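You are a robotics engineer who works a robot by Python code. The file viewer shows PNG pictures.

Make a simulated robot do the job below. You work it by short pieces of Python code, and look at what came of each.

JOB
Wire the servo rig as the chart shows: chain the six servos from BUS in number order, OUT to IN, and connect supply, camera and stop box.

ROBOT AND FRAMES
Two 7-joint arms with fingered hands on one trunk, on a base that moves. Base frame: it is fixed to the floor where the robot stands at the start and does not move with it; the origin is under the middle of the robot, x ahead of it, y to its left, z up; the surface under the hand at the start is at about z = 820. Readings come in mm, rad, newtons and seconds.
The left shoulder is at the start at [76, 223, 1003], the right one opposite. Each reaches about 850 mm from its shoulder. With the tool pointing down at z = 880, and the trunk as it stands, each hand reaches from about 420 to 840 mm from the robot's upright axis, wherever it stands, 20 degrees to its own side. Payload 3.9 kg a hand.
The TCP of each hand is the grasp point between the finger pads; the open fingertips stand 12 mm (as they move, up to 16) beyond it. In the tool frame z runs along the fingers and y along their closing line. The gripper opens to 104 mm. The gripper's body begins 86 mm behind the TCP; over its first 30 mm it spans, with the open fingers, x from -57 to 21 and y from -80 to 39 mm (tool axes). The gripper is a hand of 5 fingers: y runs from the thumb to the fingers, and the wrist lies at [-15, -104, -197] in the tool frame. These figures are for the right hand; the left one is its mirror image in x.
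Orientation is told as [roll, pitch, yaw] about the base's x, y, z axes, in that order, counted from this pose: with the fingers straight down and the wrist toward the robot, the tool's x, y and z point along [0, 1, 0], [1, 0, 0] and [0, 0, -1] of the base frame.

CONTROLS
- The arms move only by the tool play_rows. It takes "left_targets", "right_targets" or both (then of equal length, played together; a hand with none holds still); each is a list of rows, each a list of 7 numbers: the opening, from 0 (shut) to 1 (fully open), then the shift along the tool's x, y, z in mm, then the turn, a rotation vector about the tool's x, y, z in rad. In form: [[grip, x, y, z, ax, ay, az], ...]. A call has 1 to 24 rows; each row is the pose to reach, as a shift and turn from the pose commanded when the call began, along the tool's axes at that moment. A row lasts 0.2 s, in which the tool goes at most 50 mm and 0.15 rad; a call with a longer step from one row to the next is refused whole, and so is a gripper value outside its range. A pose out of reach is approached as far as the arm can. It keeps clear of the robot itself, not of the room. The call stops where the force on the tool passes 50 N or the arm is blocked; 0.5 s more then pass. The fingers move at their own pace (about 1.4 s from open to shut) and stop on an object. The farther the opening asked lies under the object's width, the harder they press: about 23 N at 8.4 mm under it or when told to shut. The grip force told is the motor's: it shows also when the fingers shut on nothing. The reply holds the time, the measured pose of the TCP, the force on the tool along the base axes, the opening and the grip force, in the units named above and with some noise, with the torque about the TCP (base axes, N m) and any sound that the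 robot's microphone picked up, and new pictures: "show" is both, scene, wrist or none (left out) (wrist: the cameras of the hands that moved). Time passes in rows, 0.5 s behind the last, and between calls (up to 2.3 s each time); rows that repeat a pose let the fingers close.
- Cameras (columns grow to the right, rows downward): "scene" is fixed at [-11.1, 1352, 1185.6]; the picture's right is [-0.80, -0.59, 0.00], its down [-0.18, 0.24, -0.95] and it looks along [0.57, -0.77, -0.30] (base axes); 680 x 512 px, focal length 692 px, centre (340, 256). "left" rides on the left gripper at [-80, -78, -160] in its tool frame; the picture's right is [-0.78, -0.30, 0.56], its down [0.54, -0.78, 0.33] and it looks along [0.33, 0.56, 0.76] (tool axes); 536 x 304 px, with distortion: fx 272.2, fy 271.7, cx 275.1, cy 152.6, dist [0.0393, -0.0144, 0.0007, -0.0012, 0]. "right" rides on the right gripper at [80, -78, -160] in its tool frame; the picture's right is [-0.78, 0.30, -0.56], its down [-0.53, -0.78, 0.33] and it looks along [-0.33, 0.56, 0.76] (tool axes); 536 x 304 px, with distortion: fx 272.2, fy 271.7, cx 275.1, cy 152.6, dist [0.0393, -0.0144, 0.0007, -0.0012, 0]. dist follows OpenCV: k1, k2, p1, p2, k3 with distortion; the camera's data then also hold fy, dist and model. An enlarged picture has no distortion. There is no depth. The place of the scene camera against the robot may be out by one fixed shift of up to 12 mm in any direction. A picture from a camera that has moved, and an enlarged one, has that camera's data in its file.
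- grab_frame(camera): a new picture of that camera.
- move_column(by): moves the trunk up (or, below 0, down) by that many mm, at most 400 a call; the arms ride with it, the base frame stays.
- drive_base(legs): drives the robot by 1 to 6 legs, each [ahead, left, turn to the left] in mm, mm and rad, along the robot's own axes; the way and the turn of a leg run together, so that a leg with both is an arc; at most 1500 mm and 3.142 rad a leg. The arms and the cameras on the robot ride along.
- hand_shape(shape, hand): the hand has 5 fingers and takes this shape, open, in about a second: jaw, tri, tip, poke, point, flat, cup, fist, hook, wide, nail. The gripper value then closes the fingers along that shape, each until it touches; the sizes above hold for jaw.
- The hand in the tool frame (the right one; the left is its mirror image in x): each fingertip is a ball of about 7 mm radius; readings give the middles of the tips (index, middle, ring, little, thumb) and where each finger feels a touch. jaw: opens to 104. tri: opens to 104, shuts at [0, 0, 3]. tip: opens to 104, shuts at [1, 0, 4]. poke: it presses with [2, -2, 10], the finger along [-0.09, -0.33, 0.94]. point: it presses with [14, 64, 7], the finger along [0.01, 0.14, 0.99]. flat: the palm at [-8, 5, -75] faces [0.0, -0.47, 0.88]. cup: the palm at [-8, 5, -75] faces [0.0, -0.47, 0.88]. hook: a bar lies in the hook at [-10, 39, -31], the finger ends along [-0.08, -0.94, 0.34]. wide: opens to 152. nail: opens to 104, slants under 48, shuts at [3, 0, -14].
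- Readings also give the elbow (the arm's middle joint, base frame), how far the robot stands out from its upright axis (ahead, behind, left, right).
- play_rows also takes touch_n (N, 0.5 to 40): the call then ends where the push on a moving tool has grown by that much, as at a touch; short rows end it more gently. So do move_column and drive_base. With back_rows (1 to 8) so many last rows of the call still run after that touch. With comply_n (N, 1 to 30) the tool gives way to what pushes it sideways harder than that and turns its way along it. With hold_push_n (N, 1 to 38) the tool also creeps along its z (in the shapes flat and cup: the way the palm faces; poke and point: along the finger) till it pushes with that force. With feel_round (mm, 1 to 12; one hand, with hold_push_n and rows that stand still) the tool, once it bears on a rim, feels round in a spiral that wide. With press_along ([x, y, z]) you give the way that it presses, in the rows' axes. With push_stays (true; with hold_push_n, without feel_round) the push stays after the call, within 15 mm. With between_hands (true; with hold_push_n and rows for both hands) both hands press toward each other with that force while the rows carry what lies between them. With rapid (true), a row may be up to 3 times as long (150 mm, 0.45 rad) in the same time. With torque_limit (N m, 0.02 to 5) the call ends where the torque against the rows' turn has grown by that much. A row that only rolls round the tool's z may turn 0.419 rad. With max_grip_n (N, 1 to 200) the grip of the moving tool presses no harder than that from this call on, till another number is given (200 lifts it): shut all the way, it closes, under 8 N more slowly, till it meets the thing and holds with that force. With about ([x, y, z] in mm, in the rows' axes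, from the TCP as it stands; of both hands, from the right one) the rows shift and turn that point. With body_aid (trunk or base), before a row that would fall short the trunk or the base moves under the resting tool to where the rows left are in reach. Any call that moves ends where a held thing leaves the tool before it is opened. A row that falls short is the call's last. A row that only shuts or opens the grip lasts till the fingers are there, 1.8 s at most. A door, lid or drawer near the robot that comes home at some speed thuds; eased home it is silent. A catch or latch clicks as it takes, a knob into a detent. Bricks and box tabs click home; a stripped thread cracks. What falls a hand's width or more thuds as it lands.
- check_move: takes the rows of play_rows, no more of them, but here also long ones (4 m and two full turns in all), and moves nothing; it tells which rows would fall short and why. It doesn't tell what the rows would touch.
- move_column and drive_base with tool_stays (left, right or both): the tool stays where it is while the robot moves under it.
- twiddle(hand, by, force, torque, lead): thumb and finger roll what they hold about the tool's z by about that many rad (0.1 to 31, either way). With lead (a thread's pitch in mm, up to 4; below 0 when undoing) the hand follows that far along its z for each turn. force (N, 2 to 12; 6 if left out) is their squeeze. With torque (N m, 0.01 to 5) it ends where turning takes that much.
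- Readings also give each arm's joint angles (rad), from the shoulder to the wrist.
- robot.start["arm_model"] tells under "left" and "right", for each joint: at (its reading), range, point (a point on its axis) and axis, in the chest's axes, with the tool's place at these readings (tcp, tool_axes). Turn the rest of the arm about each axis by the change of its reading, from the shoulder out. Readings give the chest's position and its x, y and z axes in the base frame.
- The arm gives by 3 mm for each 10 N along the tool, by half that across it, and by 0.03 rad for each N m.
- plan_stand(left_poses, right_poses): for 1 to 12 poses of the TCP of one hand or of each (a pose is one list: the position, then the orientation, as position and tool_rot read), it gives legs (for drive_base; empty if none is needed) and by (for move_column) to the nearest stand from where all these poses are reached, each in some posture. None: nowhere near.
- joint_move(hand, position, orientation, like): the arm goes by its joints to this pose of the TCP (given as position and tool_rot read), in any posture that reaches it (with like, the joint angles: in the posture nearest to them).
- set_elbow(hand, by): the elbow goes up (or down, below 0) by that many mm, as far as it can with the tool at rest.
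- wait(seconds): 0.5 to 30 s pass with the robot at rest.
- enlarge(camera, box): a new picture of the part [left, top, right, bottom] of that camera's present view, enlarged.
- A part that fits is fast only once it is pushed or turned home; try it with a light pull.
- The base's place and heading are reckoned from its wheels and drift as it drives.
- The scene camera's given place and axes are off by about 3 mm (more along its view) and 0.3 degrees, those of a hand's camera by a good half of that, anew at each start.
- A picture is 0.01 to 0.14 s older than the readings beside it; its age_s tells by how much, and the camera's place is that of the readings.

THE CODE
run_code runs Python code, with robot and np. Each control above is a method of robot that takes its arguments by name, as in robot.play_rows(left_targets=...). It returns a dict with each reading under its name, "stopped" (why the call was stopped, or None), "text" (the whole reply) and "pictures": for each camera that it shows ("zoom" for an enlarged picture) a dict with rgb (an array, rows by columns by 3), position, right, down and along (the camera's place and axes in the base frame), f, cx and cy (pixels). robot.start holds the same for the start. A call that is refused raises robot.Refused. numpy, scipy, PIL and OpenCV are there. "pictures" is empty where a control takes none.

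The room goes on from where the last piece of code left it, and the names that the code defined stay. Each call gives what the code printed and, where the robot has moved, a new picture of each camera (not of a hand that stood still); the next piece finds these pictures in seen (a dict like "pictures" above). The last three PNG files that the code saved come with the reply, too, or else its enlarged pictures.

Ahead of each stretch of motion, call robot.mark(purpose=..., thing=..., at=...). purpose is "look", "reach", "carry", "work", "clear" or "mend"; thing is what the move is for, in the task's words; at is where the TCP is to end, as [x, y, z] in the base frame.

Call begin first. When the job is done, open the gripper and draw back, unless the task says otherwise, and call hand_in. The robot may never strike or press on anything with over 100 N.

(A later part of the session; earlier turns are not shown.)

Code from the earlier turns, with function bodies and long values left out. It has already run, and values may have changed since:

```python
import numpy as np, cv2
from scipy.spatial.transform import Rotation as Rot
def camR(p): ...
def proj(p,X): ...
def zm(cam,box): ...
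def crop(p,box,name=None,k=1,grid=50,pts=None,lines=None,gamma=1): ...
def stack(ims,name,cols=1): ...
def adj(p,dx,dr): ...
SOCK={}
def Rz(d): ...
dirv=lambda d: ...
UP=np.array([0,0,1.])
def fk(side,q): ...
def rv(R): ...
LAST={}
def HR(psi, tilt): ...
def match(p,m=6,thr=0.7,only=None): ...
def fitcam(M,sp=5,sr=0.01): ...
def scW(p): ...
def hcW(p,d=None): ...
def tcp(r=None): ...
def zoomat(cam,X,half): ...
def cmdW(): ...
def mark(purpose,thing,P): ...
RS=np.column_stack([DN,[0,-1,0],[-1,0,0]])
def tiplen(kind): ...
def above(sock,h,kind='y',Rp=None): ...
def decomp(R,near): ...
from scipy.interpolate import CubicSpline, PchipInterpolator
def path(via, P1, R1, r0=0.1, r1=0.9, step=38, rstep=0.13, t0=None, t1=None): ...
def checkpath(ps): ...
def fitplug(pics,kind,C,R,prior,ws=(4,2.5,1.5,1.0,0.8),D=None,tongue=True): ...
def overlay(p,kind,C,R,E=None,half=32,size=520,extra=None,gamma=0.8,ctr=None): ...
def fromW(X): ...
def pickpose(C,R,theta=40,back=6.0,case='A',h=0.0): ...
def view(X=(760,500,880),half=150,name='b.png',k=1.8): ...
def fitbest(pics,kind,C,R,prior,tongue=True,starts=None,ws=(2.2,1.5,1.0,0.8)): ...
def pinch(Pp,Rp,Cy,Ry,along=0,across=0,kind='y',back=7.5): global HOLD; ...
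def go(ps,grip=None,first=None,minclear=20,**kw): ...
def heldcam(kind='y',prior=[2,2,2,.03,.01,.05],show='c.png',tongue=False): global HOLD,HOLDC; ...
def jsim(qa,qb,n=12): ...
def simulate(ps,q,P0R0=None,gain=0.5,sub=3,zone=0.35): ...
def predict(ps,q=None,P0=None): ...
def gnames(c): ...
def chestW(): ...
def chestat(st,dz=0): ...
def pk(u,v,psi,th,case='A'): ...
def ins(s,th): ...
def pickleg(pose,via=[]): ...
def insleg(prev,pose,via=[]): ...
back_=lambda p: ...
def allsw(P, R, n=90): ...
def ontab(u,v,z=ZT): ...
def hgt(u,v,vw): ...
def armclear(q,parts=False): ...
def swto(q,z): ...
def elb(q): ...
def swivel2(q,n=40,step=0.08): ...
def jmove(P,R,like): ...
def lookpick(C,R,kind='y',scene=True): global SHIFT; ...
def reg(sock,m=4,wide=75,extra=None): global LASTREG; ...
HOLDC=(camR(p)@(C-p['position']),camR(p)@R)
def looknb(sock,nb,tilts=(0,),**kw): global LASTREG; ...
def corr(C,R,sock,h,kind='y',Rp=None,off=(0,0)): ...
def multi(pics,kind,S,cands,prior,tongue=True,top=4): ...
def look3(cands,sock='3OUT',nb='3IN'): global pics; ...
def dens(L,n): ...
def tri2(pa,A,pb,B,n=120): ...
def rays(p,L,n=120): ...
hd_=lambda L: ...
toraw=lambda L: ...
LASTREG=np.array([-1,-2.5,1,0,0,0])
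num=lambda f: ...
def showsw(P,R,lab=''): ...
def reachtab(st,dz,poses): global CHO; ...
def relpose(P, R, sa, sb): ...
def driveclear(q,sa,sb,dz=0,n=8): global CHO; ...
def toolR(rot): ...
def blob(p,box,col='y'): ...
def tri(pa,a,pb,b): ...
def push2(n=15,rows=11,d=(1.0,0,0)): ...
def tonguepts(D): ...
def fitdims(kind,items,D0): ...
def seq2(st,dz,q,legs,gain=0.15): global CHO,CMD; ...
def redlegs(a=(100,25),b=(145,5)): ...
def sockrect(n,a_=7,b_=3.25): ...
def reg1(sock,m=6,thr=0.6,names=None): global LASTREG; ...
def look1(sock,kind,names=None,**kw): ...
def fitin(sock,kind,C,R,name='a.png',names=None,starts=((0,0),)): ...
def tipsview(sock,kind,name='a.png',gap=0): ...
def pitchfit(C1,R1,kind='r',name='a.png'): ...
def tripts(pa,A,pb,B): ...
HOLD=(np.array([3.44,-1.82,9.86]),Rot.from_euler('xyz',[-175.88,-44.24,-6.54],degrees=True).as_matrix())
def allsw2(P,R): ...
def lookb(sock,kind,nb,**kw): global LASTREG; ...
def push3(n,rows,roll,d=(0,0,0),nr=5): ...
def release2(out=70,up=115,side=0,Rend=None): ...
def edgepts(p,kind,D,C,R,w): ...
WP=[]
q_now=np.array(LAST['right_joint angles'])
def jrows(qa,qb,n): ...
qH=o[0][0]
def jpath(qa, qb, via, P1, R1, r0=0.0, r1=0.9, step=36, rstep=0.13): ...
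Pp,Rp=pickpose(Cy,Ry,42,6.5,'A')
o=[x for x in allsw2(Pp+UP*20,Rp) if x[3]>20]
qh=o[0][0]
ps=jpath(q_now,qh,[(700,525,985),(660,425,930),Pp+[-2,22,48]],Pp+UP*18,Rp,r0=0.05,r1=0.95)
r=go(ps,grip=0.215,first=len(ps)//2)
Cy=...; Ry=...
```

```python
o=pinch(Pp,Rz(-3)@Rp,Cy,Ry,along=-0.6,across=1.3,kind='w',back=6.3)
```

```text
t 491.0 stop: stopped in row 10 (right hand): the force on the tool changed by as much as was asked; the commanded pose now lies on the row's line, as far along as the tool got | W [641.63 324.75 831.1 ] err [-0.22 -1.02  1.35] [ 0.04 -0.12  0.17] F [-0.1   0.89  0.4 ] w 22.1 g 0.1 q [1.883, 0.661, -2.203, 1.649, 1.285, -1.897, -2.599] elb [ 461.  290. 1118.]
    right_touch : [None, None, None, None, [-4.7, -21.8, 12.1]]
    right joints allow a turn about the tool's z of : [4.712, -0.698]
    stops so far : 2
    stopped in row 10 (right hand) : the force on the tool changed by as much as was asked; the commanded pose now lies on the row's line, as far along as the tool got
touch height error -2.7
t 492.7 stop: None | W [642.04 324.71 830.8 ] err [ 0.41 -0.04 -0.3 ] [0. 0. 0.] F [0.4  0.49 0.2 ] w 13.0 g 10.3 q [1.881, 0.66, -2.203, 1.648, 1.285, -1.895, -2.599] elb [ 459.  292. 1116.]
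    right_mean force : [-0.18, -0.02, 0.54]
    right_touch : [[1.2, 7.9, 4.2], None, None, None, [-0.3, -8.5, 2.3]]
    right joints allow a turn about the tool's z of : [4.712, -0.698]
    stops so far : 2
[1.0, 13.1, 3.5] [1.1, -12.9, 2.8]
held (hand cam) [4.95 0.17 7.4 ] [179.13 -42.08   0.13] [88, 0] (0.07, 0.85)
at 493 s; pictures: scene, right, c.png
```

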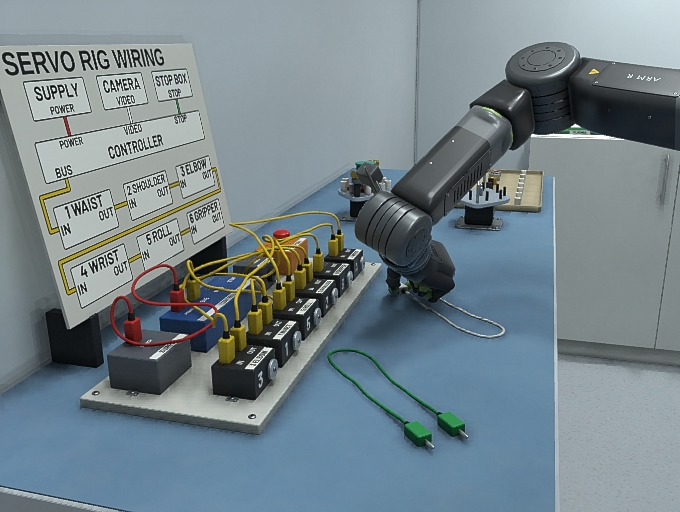

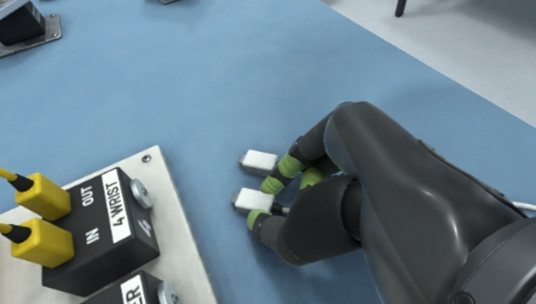

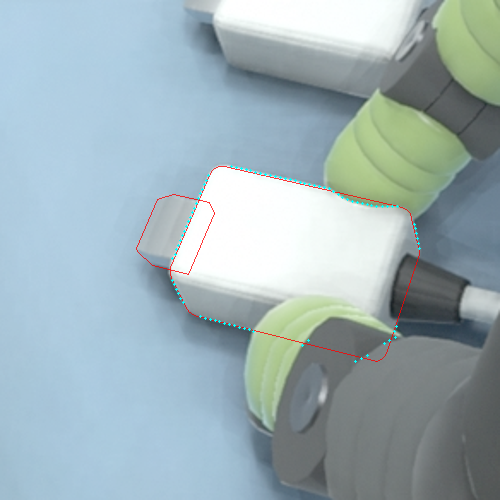

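```python
c_now,Cm_now=chestW(); q_now=np.array(LAST['right_joint angles']); Pc,Rc=cmdW()
PH,RH=np.array([503,520,1278.]),HR(180,6)
o=[x for x in allsw(PH,RH) if x[0][0]>1]; o.sort(key=lambda x:-x[2]); qH=o[0][0]; print(qH,o[0][2])
ps=jpath(q_now,qH,[Pc+[-2,3,45],(615,345,1020),(575,375,1220),(545,430,1272)],PH,RH,r0=0.03,r1=0.65,step=32)
print(len(ps),checkpath(ps))
for g_,z_ in ((0.3,0.55),):
    o=simulate(ps,q_now,gain=g_,zone=z_); print(g_)
    for (p_,r_),(a_,e_) in list(zip(ps,o))[::-1][::2][::-1]: print('  ',p_.round(),'plug axis',(r_@HOLD[1])[:,0].round(2),a_.round(2),e_.round(),round(armclear(a_)))
```

```text
[ 2.58  0.72 -1.66  1.25  2.63 -1.78 -0.54] 0.22741193944680171
28 every row is in reach
0.3
   [640. 328. 874.] plug axis [ 0.6  -0.8   0.02] [ 1.98  0.69 -2.18  1.68  1.38 -1.93 -2.5 ] [ 449.  281. 1142.] 73
   [637. 331. 909.] plug axis [ 0.43 -0.9   0.02] [ 2.06  0.72 -2.14  1.67  1.5  -1.92 -2.33] [ 439.  273. 1161.] 102
   [631. 334. 940.] plug axis [ 0.24 -0.97 -0.03] [ 2.15  0.75 -2.12  1.65  1.62 -1.9  -2.15] [ 426.  265. 1179.] 136
   [625. 338. 969.] plug axis [ 0.05 -0.99 -0.11] [ 2.23  0.77 -2.11  1.63  1.74 -1.87 -1.98] [ 413.  256. 1195.] 171
   [620. 342. 997.] plug axis [-0.15 -0.96 -0.23] [ 2.31  0.8  -2.1   1.59  1.86 -1.84 -1.81] [ 398.  248. 1208.] 207
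   [ 614.  346. 1025.] plug axis [-0.32 -0.87 -0.36] [ 2.38  0.84 -2.09  1.53  1.97 -1.82 -1.67] [ 384.  239. 1218.] 243
   [ 609.  349. 1055.] plug axis [-0.47 -0.74 -0.49] [ 2.44  0.86 -2.08  1.46  2.09 -1.8  -1.53] [ 371.  232. 1225.] 278
   [ 604.  352. 1088.] plug axis [-0.59 -0.55 -0.59] [ 2.49  0.88 -2.07  1.37  2.22 -1.81 -1.41] [ 360.  226. 1230.] 299
   [ 597.  357. 1127.] plug axis [-0.69 -0.33 -0.64] [ 2.53  0.89 -2.04  1.24  2.36 -1.83 -1.27] [ 353.  224. 1235.] 299
   [ 587.  364. 1176.] plug axis [-0.78 -0.09 -0.62] [ 2.54  0.88 -2.01  1.08  2.51 -1.89 -1.12] [ 352.  228. 1241.] 300
   [ 571.  381. 1232.] plug axis [-0.81  0.   -0.59] [ 2.57  0.81 -1.94  0.95  2.61 -1.98 -0.98] [ 355.  243. 1258.] 300
   [ 548.  423. 1270.] plug axis [-0.81  0.   -0.59] [ 2.61  0.75 -1.86  0.98  2.64 -1.97 -0.83] [ 353.  258. 1275.] 300
   [ 521.  480. 1277.] plug axis [-0.81  0.   -0.59] [ 2.62  0.75 -1.77  1.15  2.66 -1.85 -0.66] [ 351.  259. 1279.] 300
   [ 503.  520. 1278.] plug axis [-0.81  0.   -0.59] [ 2.6   0.73 -1.69  1.25  2.65 -1.77 -0.55] [ 356.  265. 1281.] 300
at 493 s; pictures: scene
```

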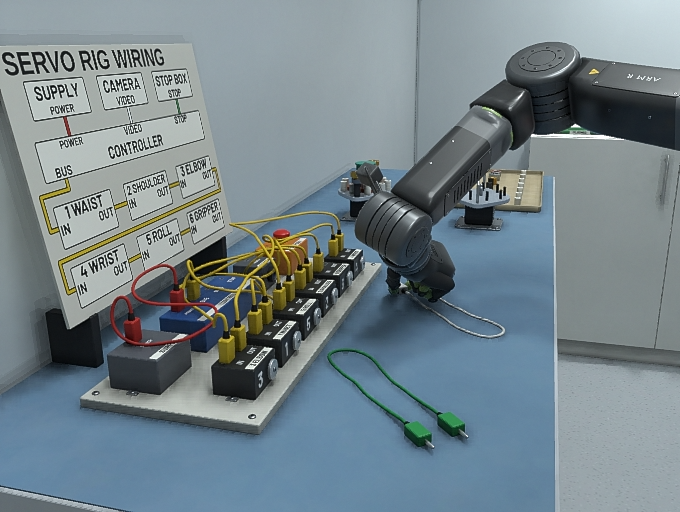

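```python
RH=HR(180,0)
o=[x for x in allsw(PH,RH) if x[0][0]>1]; o.sort(key=lambda x:-x[2]); qH=o[0][0]
ps=jpath(q_now,qH,[Pc+[-2,3,45],(605,350,1020),(548,390,1205),(522,450,1270)],PH,RH,r0=0.03,r1=0.7,step=30)
mark('carry','white camera cable',SOCK['VID']+[-4,0,20])
r=go(ps,first=10)
```

```text
rows 27 arm clearance 61 joint margin 0.03 lowest elbow 1128 end q [ 2.55  0.76 -1.54  1.32  2.53 -1.75 -0.52] [ 360.  257. 1269.]
t 495.3 stop: None | W [ 609.81  348.31 1002.4 ] err [-0.18  1.5  -0.  ] [ 0.13  0.18 -0.4 ] F [-0.08  0.35 -0.2 ] w 13.0 g 10.4 q [2.257, 0.86, -1.977, 1.662, 1.81, -1.874, -1.758] elb [ 391.  236. 1200.]
    right_touch : [[0.8, 8.1, 3.9], None, None, None, [1.7, -7.9, 3.2]]
    right joints allow a turn about the tool's z of : [3.142, -1.571]
    stops so far : 2
t 500.0 stop: None | W [ 501.96  520.65 1278.7 ] err [-1.04  0.65  0.7 ] [-0.28 -0.35  0.52] F [-0.54 -0.01 -0.2 ] w 13.0 g 9.9 q [2.606, 0.764, -1.641, 1.326, 2.574, -1.726, -0.571] elb [ 352.  256. 1277.]
    right_touch : [[0.3, 7.5, 3.7], None, None, None, [1.3, -8.3, 3.0]]
    right joints allow a turn about the tool's z of : [2.269, -0.524]
    stops so far : 2
at 500 s; pictures: scene, right
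```

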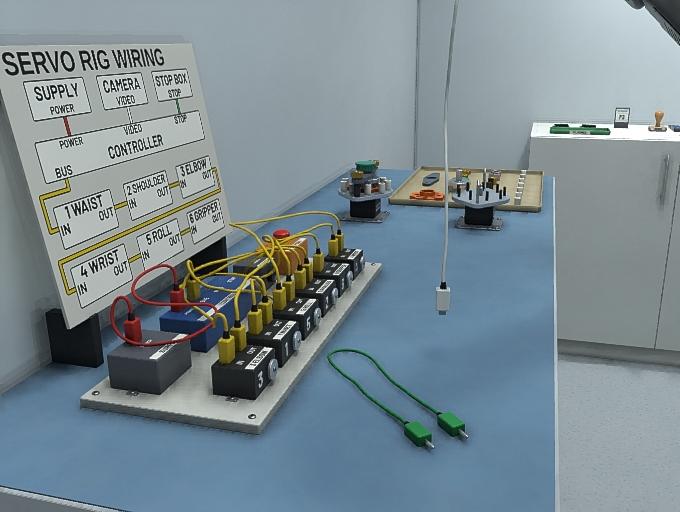

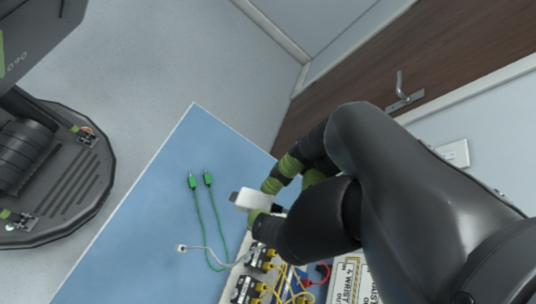

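```python
pa=scW(zm('scene',[405,270,485,330])); pb=hcW(zm('right',[150,228,220,268]))
def wblob(p,box):
    l,t,r_,b=box; im=p['rgb'][t:b,l:r_].astype(int); m=(im.min(2)>0.88*im.max(2))&(im.min(2)>110)
    dt=cv2.distanceTransform(m.astype(np.uint8),cv2.DIST_L2,5); ys,xs=np.nonzero(dt>0.7*dt.max()); return xs.mean()+l+.5,ys.mean()+t+.5
X,e=tri(pa,wblob(pa,[0,0,680,512]),pb,wblob(pb,[0,0,536,304])); print(X,e,X-tcp()[0])
outs=[]
for a_ in (-40,-20,0,20,40):
    R_=np.array([[0,0,-1.],dirv(a_),np.cross([0,0,-1.],dirv(a_))]).T; c_,r_,inf=fitplug([pa,pb],'w',X,R_,[4,4,4,.3,.15,.15],ws=(3,2,1.5,1,.8),tongue=False); outs.append((sum(inf['n'])*inf['med'][1],c_,r_,inf))
outs.sort(key=lambda o:-o[0])
for sc_,c_,r_,inf in outs[:3]: print(round(sc_),c_,r_[:,0],np.degrees(np.arctan2(r_[1,1],r_[0,1])).round(),inf['n'],inf['med'])
pa['E']=pb['E']=[]; stack([overlay(p,'w',outs[0][1],outs[0][2],half=35,size=560) for p in (pa,pb)],'a.png',cols=2)
```

```text
[550.94 529.76 898.91] 4.9227091700189645 [  48.98    9.12 -379.79]
71 [553.25 529.05 898.68] [ 0.07  0.12 -0.99] 1.0 [62, 52, 0, 0] (0.24, 0.62)
51 [551.04 530.56 899.22] [ 0.19  0.12 -0.97] 43.0 [31, 37, 0, 0] (0.14, 0.75)
45 [552.98 531.67 899.77] [ 0.14  0.13 -0.98] 57.0 [51, 31, 0, 0] (0.27, 0.55)
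at 500 s; pictures: a.png
```

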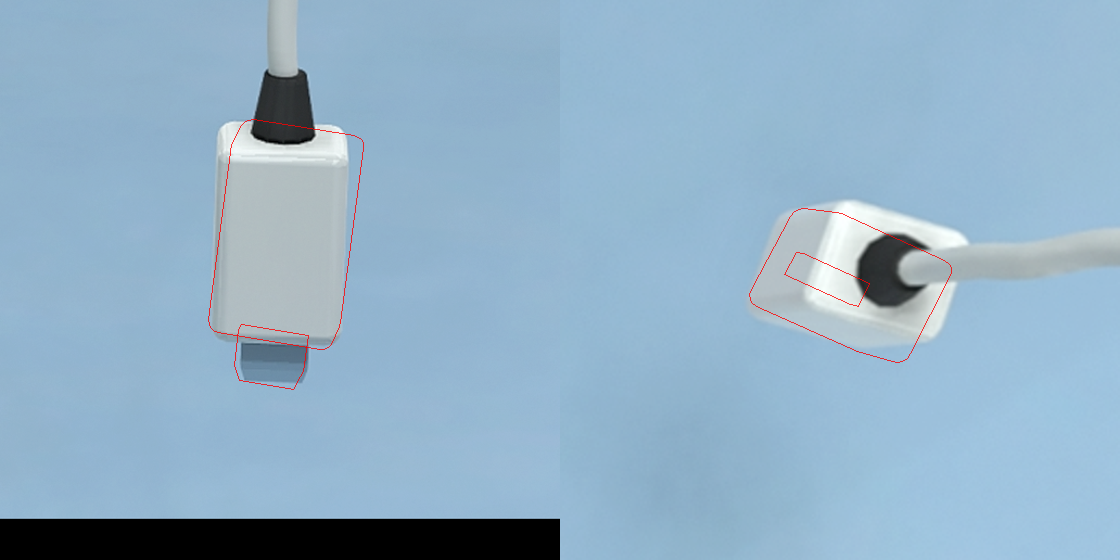

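```python
ps=path([(502,536,1228),(503,522,1207),(510,488,1180),(550,468,1130)],np.array([660,485,1075.]),HR(180,-30),r0=0.3,r1=1,t0=0.35,t1=1,step=22)
r=go(ps)
view((680,500,900),170,'a.png',k=1.5)
```

```text
rows 15 arm clearance 281 joint margin 0.31 lowest elbow 1160 end q [ 2.18  1.07 -1.66  1.73  2.03 -1.07 -0.99] [ 354.  190. 1161.]
t 503.7 stop: None | W [ 659.83  483.13 1073.8 ] err [-0.17 -1.87 -1.2 ] [-0.11  0.09 -0.23] F [-0.67 -0.07 -0.1 ] w 13.4 g 10.1 q [2.194, 1.077, -1.682, 1.737, 2.033, -1.063, -0.995] elb [ 356.  189. 1164.]
    right_touch : [[1.3, 8.3, 4.0], None, None, None, [1.1, -8.1, 2.8]]
    right joints allow a turn about the tool's z of : [3.316, -2.443]
    stops so far : 2
at 504 s; pictures: scene, right, a.png
```

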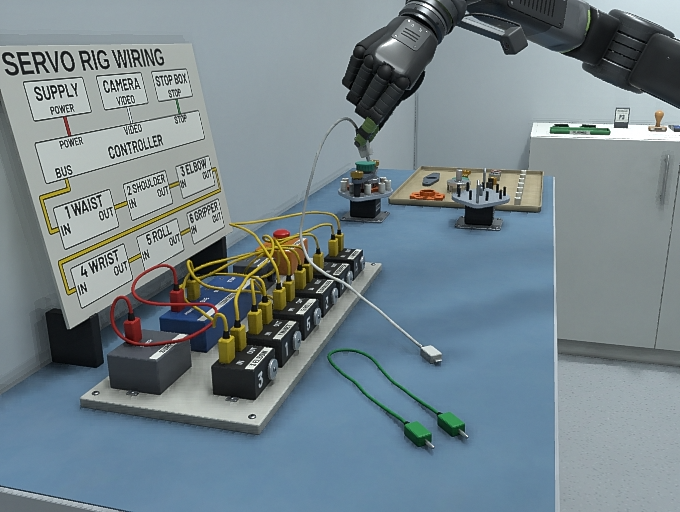

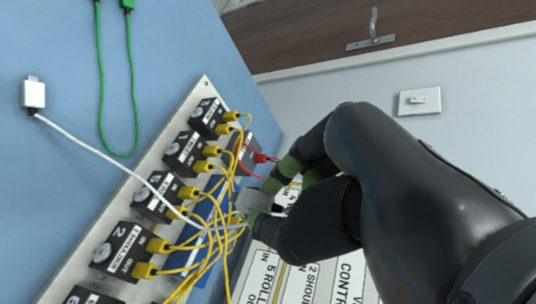

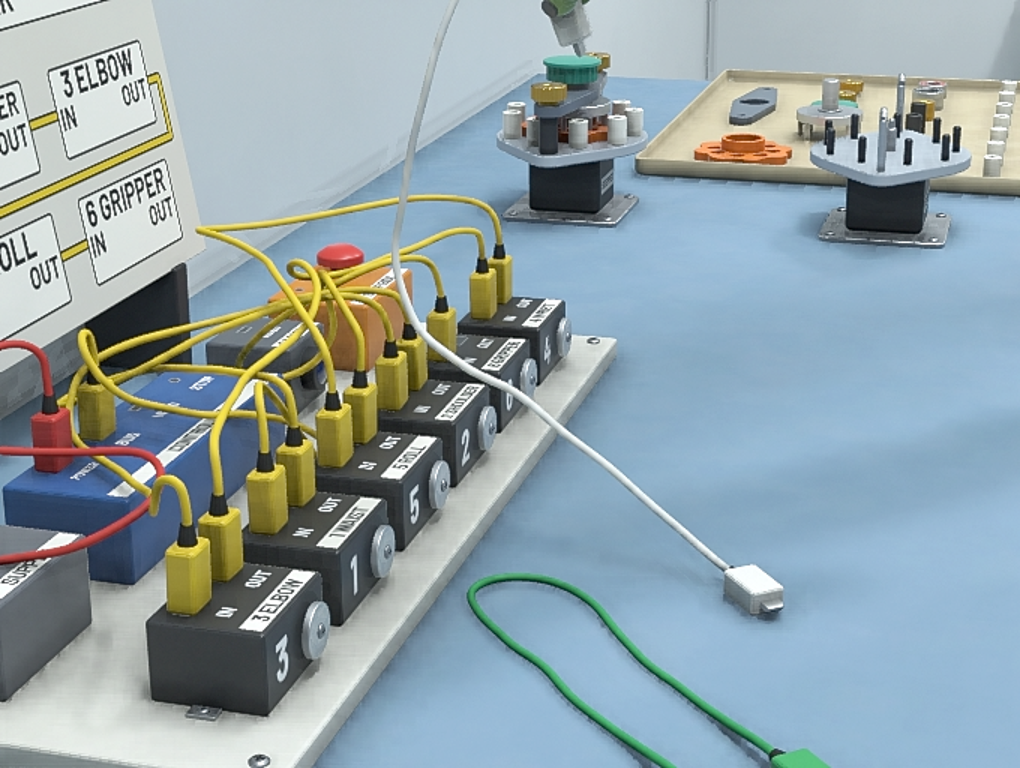

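```python
hz=zoomat('right',SOCK['VID']+[-15,0,25],62); crop(hz,[0,0,536,304],'a.png',k=2.4,grid=50,pts=proj(hz,np.array([SOCK['VID'],SOCK['STP'],SOCK['BUS']])),gamma=.8)
sz=scW(zm('scene',[165,225,295,323])); crop(sz,[0,0,680,512],'b.png',k=1.8,grid=50,pts=proj(sz,np.array([SOCK['VID'],SOCK['STP'],SOCK['CAM']])),gamma=.8)
heldcam('w',prior=[2,2,2,.02,.06,.03],tongue=True)
```

```text
held (hand cam) [ 7.17 -1.93  9.58] [179.02 -40.86   0.65] [87, 15] (0.11, 0.76)
at 504 s; pictures: a.png, b.png, c.png
```

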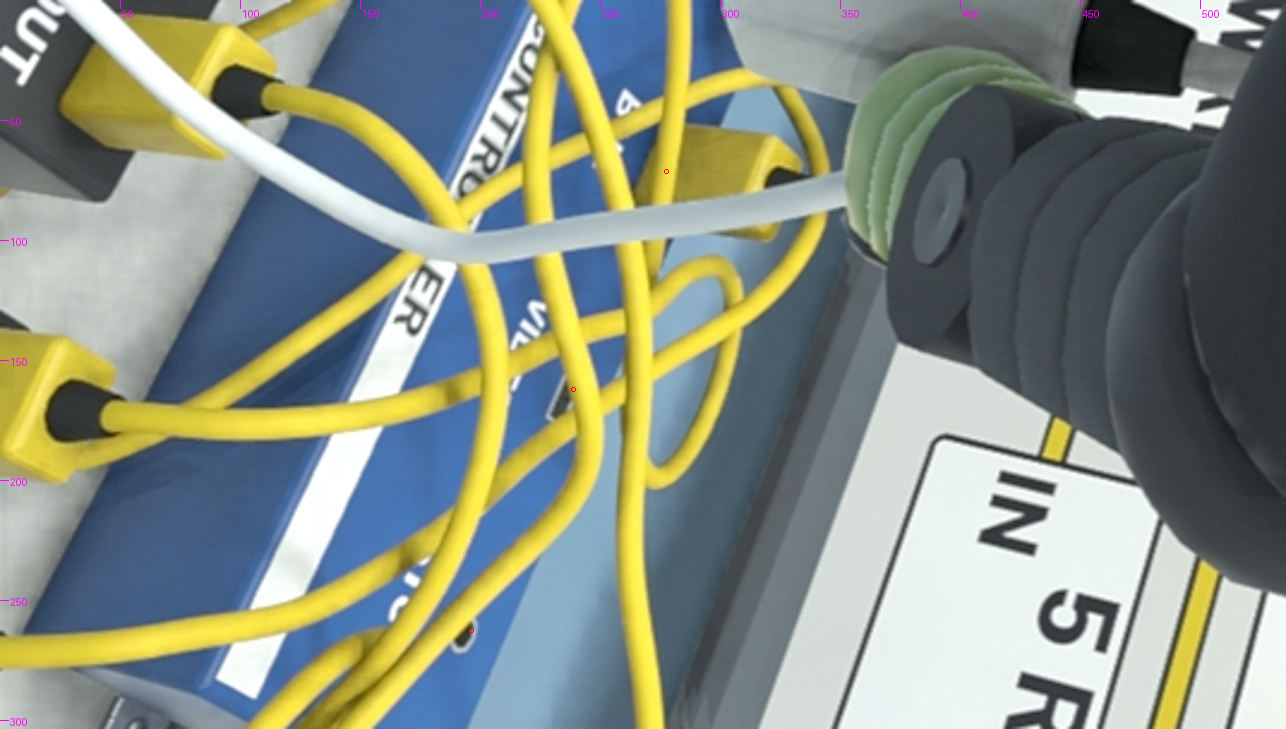

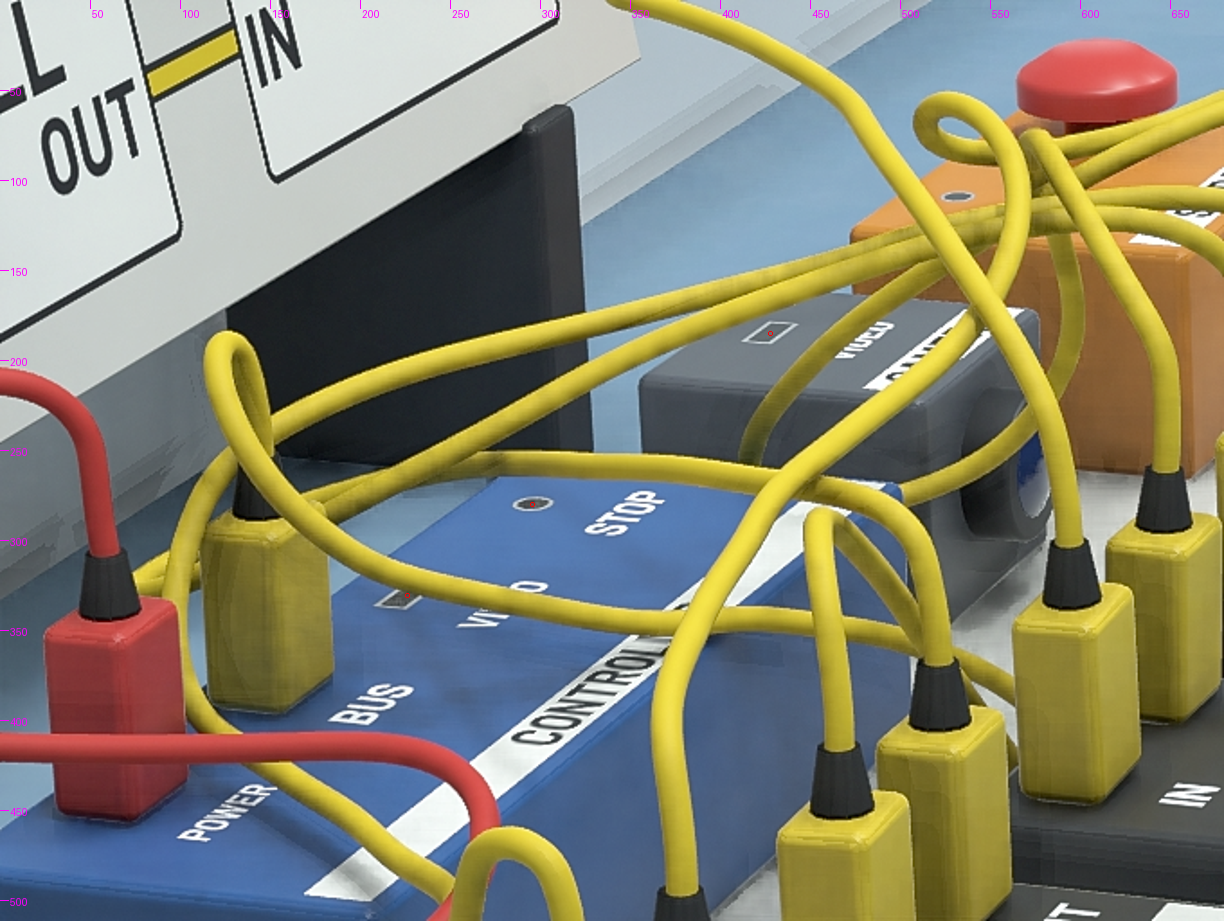

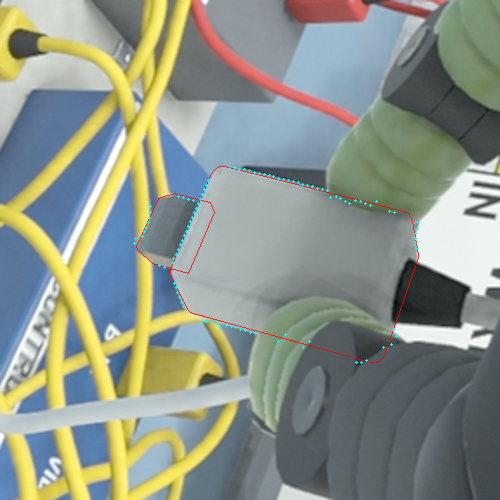

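```python
np.set_printoptions(linewidth=160)
A_=np.array([(185,560),(195,500),(230,460),(290,415),(400,370),(600,325),(800,275),(950,230),(1080,200),(1224,200)])/1.8
B_=np.array([(825,200),(800,260),(740,315),(650,365),(560,430),(490,495),(400,560),(300,610),(150,640)])/2.4
C3r=tripts(sz,A_,hz,B_); print('C3 right',C3r.round().tolist())
A_=np.array([(1224,260),(1130,220),(1000,235),(850,270),(650,350),(480,440),(330,510),(200,570),(135,592)])/1.8
B_=np.array([(150,418),(300,420),(470,385),(560,345),(630,320),(680,280),(715,262)])/2.4
C2a=tripts(sz,A_,hz,B_); print('C2 from 2IN',C2a.round().tolist())
A_=np.array([(935,660),(910,540),(800,480),(600,462),(480,462),(330,495),(200,545),(135,578)])/1.8
B_=np.array([(680,0),(675,130),(655,270),(643,350),(638,430),(655,478),(690,455)])/2.4
C2b=tripts(sz,A_,hz,B_); print('C2 from 1OUT',C2b.round().tolist())
A_=np.array([(1070,540),(1050,400),(980,290),(900,175),(850,100),(750,40),(620,0)])/1.8
B_=np.array([(545,0),(595,120),(630,250),(638,400),(630,560),(650,725)])/2.4
print('C5',tripts(sz,A_,hz,B_).round().tolist()); print(SOCK['VID'],SOCK['STP'])
```

```text
C3 right [[854.0, 540.0, 914.0, 0.0], [856.0, 531.0, 912.0, 0.0], [847.0, 519.0, 913.0, 0.0], [836.0, 509.0, 914.0, 0.0], [824.0, 499.0, 916.0, 0.0], [815.0, 490.0, 917.0, 0.0], [807.0, 481.0, 918.0, 0.0], [801.0, 472.0, 919.0, 0.0], [793.0, 464.0, 921.0, 0.0], [785.0, 457.0, 922.0, 0.0], [778.0, 451.0, 921.0, 0.0], [771.0, 445.0, 920.0, 0.0], [764.0, 441.0, 920.0, 0.0], [762.0, 438.0, 916.0, 7.0]]
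C2 from 2IN [[753.0, 460.0, 913.0, 12.0], [754.0, 461.0, 915.0, 7.0], [755.0, 463.0, 918.0, 2.0], [758.0, 465.0, 921.0, 0.0], [762.0, 467.0, 924.0, 0.0], [767.0, 471.0, 925.0, 0.0], [774.0, 475.0, 925.0, 0.0], [781.0, 480.0, 925.0, 0.0], [788.0, 485.0, 924.0, 0.0], [796.0, 491.0, 923.0, 0.0], [807.0, 498.0, 919.0, 0.0], [822.0, 506.0, 913.0, 0.0], [836.0, 516.0, 906.0, 0.0], [855.0, 527.0, 896.0, 0.0]]
C2 from 1OUT [[803.0, 548.0, 912.0, 0.0], [808.0, 544.0, 911.0, 0.0], [814.0, 540.0, 909.0, 0.0], [819.0, 536.0, 907.0, 0.0], [824.0, 531.0, 905.0, 0.0], [829.0, 527.0, 903.0, 0.0], [834.0, 522.0, 901.0, 0.0], [839.0, 517.0, 899.0, 0.0], [844.0, 512.0, 897.0, 0.0], [849.0, 507.0, 895.0, 0.0], [855.0, 503.0, 892.0, 0.0], [863.0, 499.0, 889.0, 0.0], [878.0, 498.0, 884.0, 0.0], [890.0, 506.0, 880.0, 0.0]]
C5 [[761.0, 526.0, 926.0, 0.0], [767.0, 521.0, 929.0, 0.0], [772.0, 516.0, 932.0, 0.0], [777.0, 511.0, 934.0, 0.0], [782.0, 506.0, 937.0, 0.0], [787.0, 500.0, 938.0, 0.0], [791.0, 494.0, 939.0, 0.0], [796.0, 488.0, 939.0, 0.0], [800.0, 482.0, 940.0, 0.0], [804.0, 476.0, 939.0, 0.0], [808.0, 470.0, 939.0, 0.0], [813.0, 464.0, 939.0, 0.0], [819.0, 458.0, 940.0, 0.0], [825.0, 453.0, 940.0, 0.0]]
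[861.65 504.74 873.38] [861.77 465.2  873.38]
at 504 s; pictures: none, as the robot has not moved
```

```python
P1,R1=above('VID',24,'w'); P1=P1+[3.5,3.5,-1]+[4,7.5,0]; print(P1,decomp(R1,80))
ps=path([(750,500,1055),(835,513,1010),(860,516,965)],P1,R1,r0=0,r1=0.6,step=26)
o,cl,mg=predict(ps)
for (p_,r_),(a_,e_) in list(zip(ps,o))[::2]: print(p_.round(),a_.round(2),e_.round())
r=go(ps)
if r:
    keep=(HOLD,HOLDC); C,R,pics,inf=look1('VID','w',prior=[3,3,3,.02,.05,.05])
    view((780,510,900),160,'b.png',k=1.5)
```

```text
[866.61 517.8  927.36] (np.float64(179.4477779861088), np.float64(-49.14358237140007), array([ 0.01,  0.  , -0.01]))
[ 679.  487. 1072.] [ 2.17  1.04 -1.69  1.69  2.02 -1.04 -1.02] [ 363.  196. 1165.]
[ 726.  496. 1062.] [ 2.11  0.97 -1.69  1.6   1.97 -0.92 -1.11] [ 383.  211. 1161.]
[ 772.  504. 1047.] [ 2.03  0.91 -1.7   1.52  1.91 -0.78 -1.2 ] [ 401.  224. 1151.]
[ 815.  510. 1026.] [ 1.94  0.84 -1.69  1.4   1.9  -0.67 -1.31] [ 421.  242. 1137.]
[849. 515. 991.] [ 1.84  0.76 -1.66  1.25  1.95 -0.63 -1.44] [ 442.  264. 1117.]
[865. 517. 945.] [ 1.74  0.72 -1.63  1.17  1.98 -0.58 -1.54] [ 452.  276. 1093.]
rows 12 arm clearance 86 joint margin 0.79 lowest elbow 1083 end q [ 1.7   0.71 -1.63  1.15  1.99 -0.56 -1.57] [ 454.  279. 1083.]
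t 507.7 stop: None | W [866.11 519.43 928.2 ] err [-0.5   1.63  0.84] [ 0.03 -0.07 -0.07] F [-0.24 -0.66 -0.8 ] w 13.4 g 10.6 q [1.698, 0.714, -1.613, 1.164, 1.969, -0.56, -1.55] elb [ 454.  277. 1083.]
    right_touch : [[0.9, 8.3, 3.6], None, None, None, [0.8, -8.0, 3.3]]
    right joints allow a turn about the tool's z of : [0.349, -2.269]
    stops so far : 2
[]
no match
  score 96 tip [ 5.59 11.27 26.06] turn [-0.47 -3.82 -0.42] [82, 77, 10, 6] (0.23, 0.55)
  score 92 tip [ 6.82 11.15 26.38] turn [-0.04  0.96  0.13] [77, 78, 9, 3] (0.25, 0.55)
  score 86 tip [ 5.34 11.2  26.02] turn [-0.43 -4.9  -0.5 ] [81, 75, 11, 5] (0.3, 0.5)
held [ 5.61 -3.47  8.08] [178.25 -36.96   1.09]
at 508 s; pictures: scene, right, a.png, b.png
```

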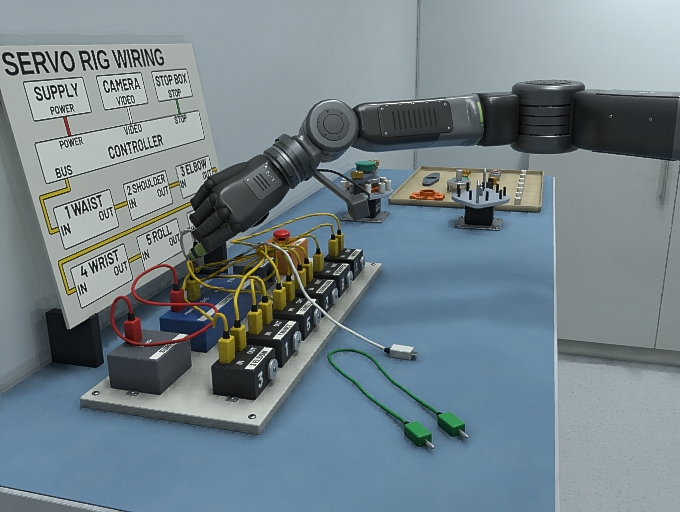

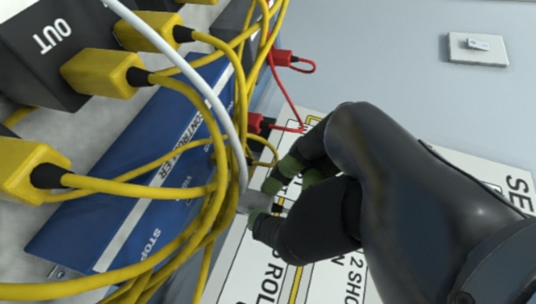

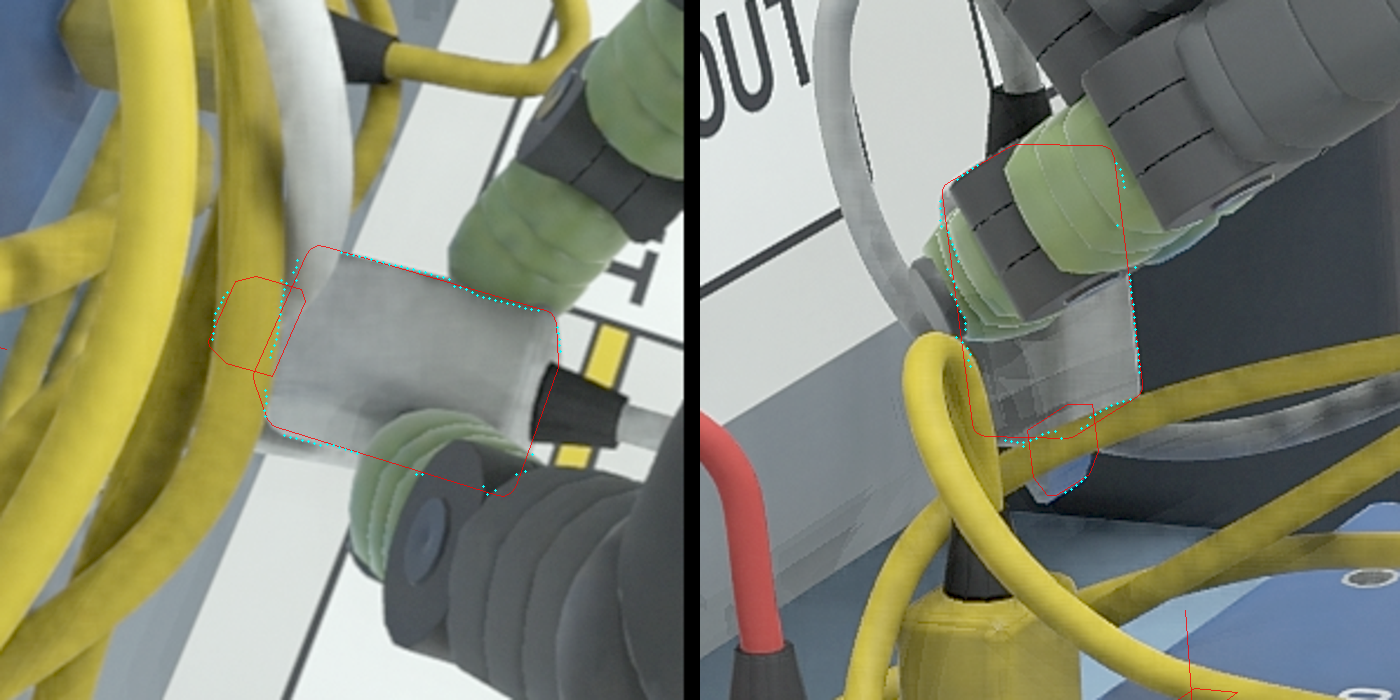

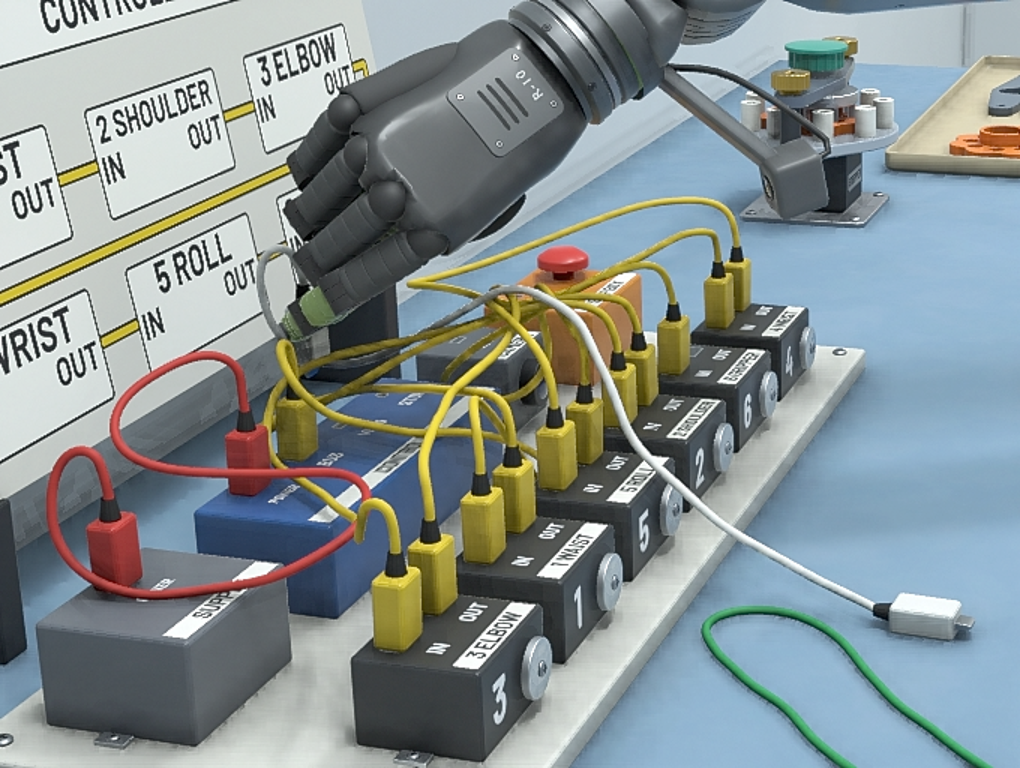

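```python
def regall(sock,boxes,thr=0.8,m=6):
    global LASTREG
    M=[]
    for b_ in boxes: M+=match(hcW(zm('right',b_)),m=m,thr=thr)
    print([(a[0],a[4][:2].round(1).tolist(),round(float(a[5]),2)) for a in M]); return M
M=regall('VID',[[100,170,300,284],[0,0,200,114],[120,80,320,194]],thr=0.7)
sz=zoomat('scene',SOCK['VID']+UP*28,38); crop(sz,[0,0,680,512],'a.png',k=1.7,grid=0,gamma=0.6,lines=[proj(sz,sockrect('VID'))])
hz=zoomat('right',SOCK['VID']+[0,0,20],45); crop(hz,[0,0,536,304],'b.png',k=2.2,grid=0,gamma=0.7,lines=[proj(hz,sockrect('VID')),proj(hz,sockrect('STP'))])
```

```text
[('tSTP', [0.8, 0.8], 0.94), ('t5OUT', [0.9, 0.9], 0.96)]
at 508 s; pictures: a.png, b.png
```

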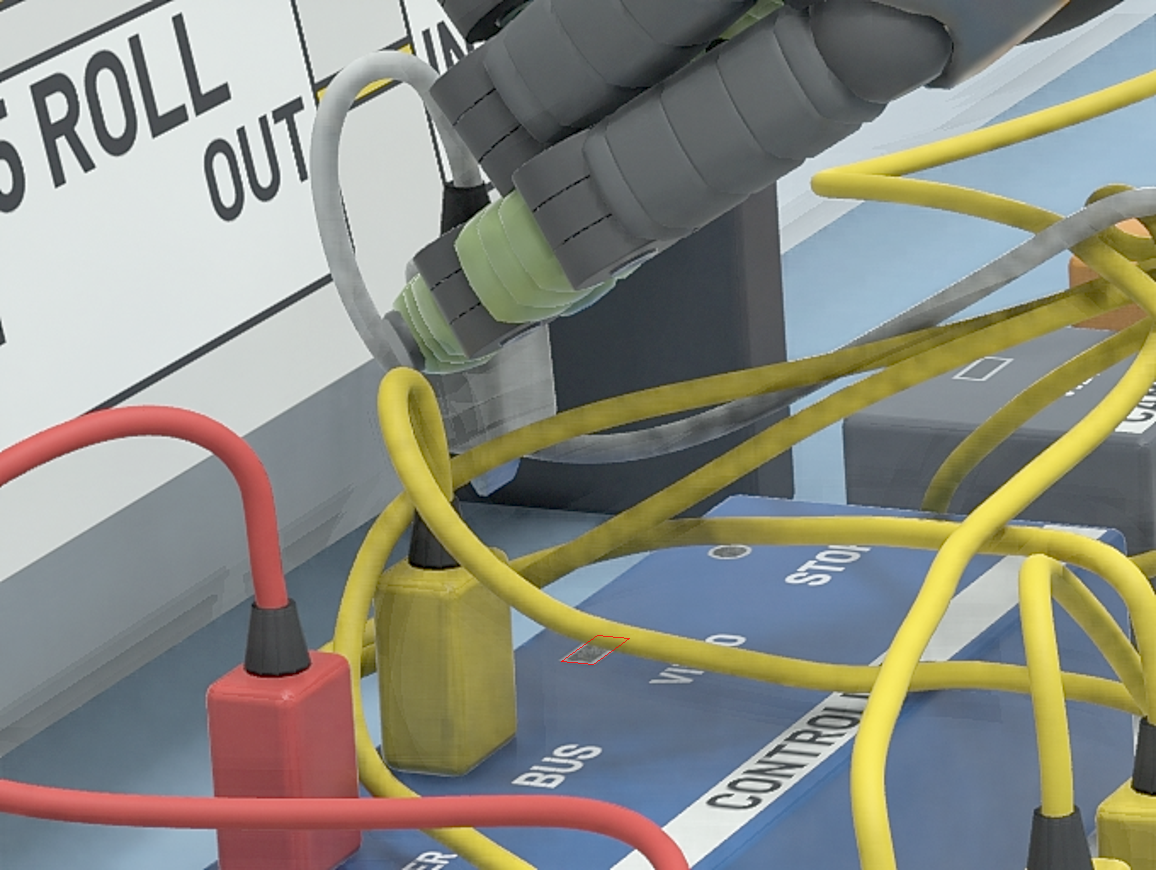

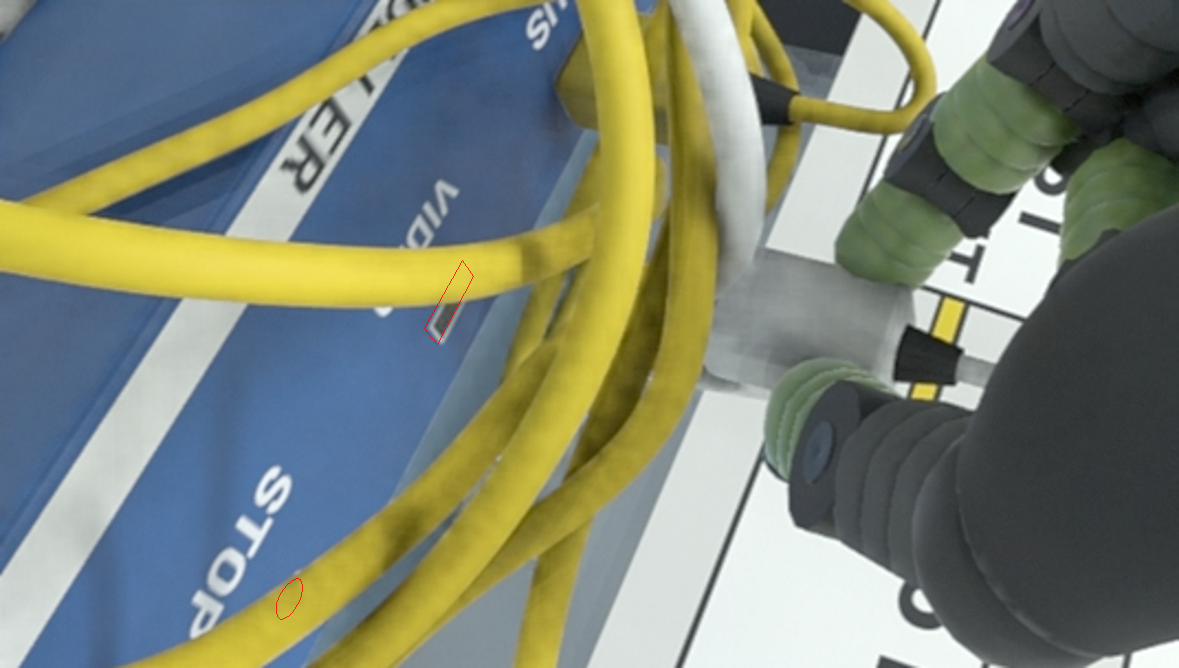

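```python
def look2(sock,kind,names,prior=[2.5,2.5,2.5,.01,.05,.02],boxes=(),hc=None,pivots=(0,),tongue=True,upd_=False):
    # hand picture tied to labels; the plug's place before the hand camera is taken from hc and only refined
    global LASTREG
    S=SOCK[sock]; pz=zoomat('right',S+[-2,0,20],38); M=match(pz,m=6,thr=0.75,only=names)
    for b_ in boxes: M+=match(hcW(zm('right',b_)),m=6,thr=0.75,only=names)
    if M:
        x,rms=fitcam(M,2.0,0.003); LASTREG=x; print('reg',[(a[0],a[4][:2].round(1).tolist()) for a in M],x*[1,1,1,1e3,1e3,1e3],round(rms,2))
    else: print('no labels; kept',LASTREG)
    p=adj(pz,LASTREG[:3],LASTREG[3:]); sz=zoomat('scene',S+UP*20,35); hc=hc or HOLDC; pics=[p,sz]; outs=[]
    for pv in pivots:
        C,R=p['position']+camR(p).T@hc[0],camR(p).T@hc[1]; pin=C-R[:,0]*6; R=R@Rot.from_rotvec([0,np.radians(pv),0]).as_matrix(); C=pin+R[:,0]*6
        outs+=fitbest(pics,kind,C,R,prior,tongue,starts=[(a_,0) for a_ in (-4,-2,0,2,4)],ws=(1.5,1.0,0.8,0.6))
    outs.sort(key=lambda o:-o[0])
    for sc,c_,r_,inf,_ in outs[:4]: print('  score',round(sc),'tip',c_+r_[:,0]*tiplen(kind)-S,'turn',np.degrees(rv(RS@r_.T)),inf['n'],inf['med'])
    sc,C,R,inf,Es=outs[0]
    for q,E in zip(pics,Es): q['E']=E
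    stack([overlay(q,kind,C,R,half=36,size=700,gamma=0.65,extra=[sockrect(sock),np.array([S,S+UP*10])],ctr=(C+S)/2+UP*2) for q in pics],'a.png',cols=2)
    return C,R,pics
HOLD,HOLDC=keep
C,R,pics=look2('VID','w',['tSTP','t5OUT','tVID','sSTP','tBUS','t2IN'],boxes=[[100,170,300,284],[0,0,200,114]],pivots=(0,-3,-6))
```

```text
reg [('tSTP', [0.8, 0.8]), ('t5OUT', [0.9, 0.9])] [-0.84 -0.86 -0.07 -0.44 -0.42  0.66] 0.01
  score 130 tip [ 5.23 11.37 25.52] turn [-0.62 -5.84  0.06] [83, 68, 11, 11] (0.2, 0.75)
  score 113 tip [ 5.77 11.1  25.6 ] turn [-0.07 -3.32 -0.1 ] [82, 67, 9, 11] (0.21, 0.67)
  score 112 tip [ 6.59 12.01 25.08] turn [-1.13 -4.84  0.14] [81, 46, 9, 7] (0.22, 0.78)
  score 106 tip [ 6.23 11.33 25.39] turn [-0.79 -1.08 -0.17] [77, 63, 8, 10] (0.22, 0.67)
at 508 s; pictures: a.png
```

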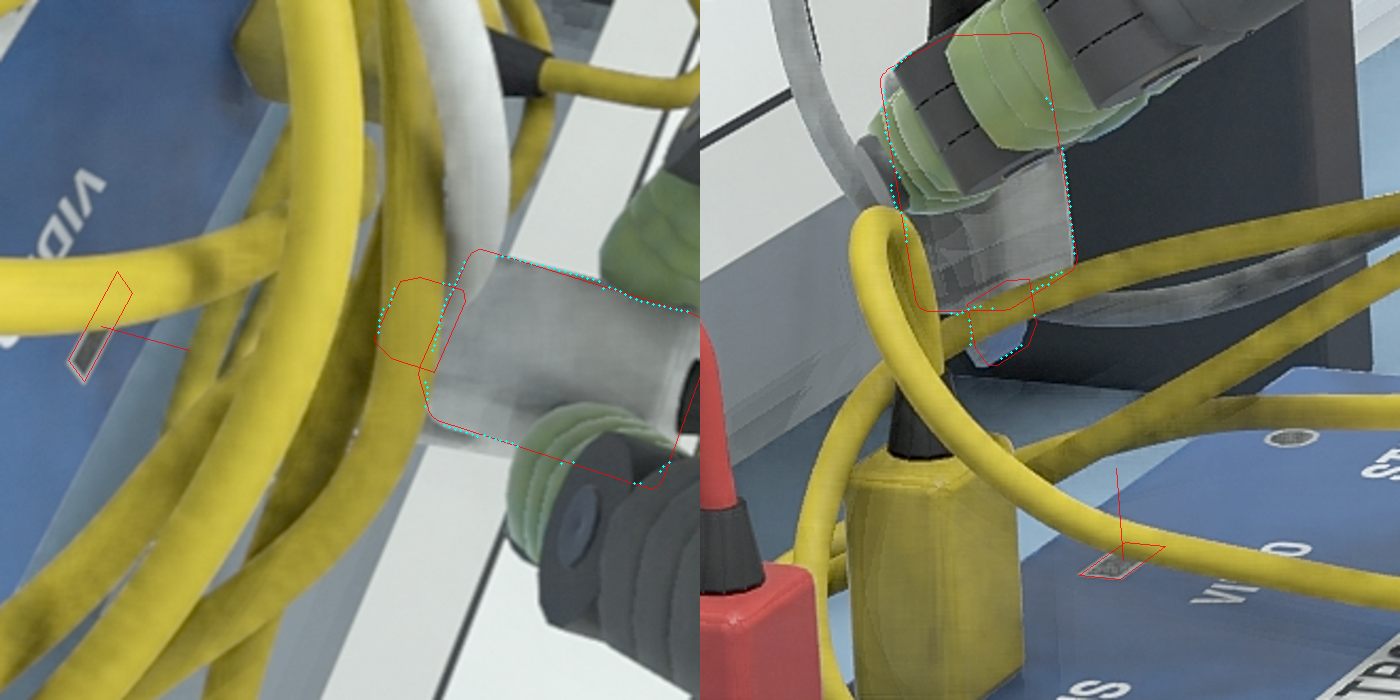

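```python
print(tcp()); print(C,R)
a=robot.grab_frame(camera='right'); b=robot.grab_frame(camera='scene')
from PIL import Image
Image.fromarray(a['pictures']['right']['rgb']).resize((1072,608)).save('h.png')
Image.fromarray(b['pictures']['scene']['rgb']).save('s.png')
```

```text
(array([866.11, 519.43, 928.2 ]), array([[-0.65,  0.01,  0.76],
       [ 0.  ,  1.  , -0.01],
       [-0.76, -0.01, -0.65]]))
[868.84 515.91 918.1 ] [[-0.1  -0.   -0.99]
 [ 0.01 -1.    0.  ]
 [-0.99 -0.01  0.1 ]]
at 508 s; pictures: h.png, s.png
```

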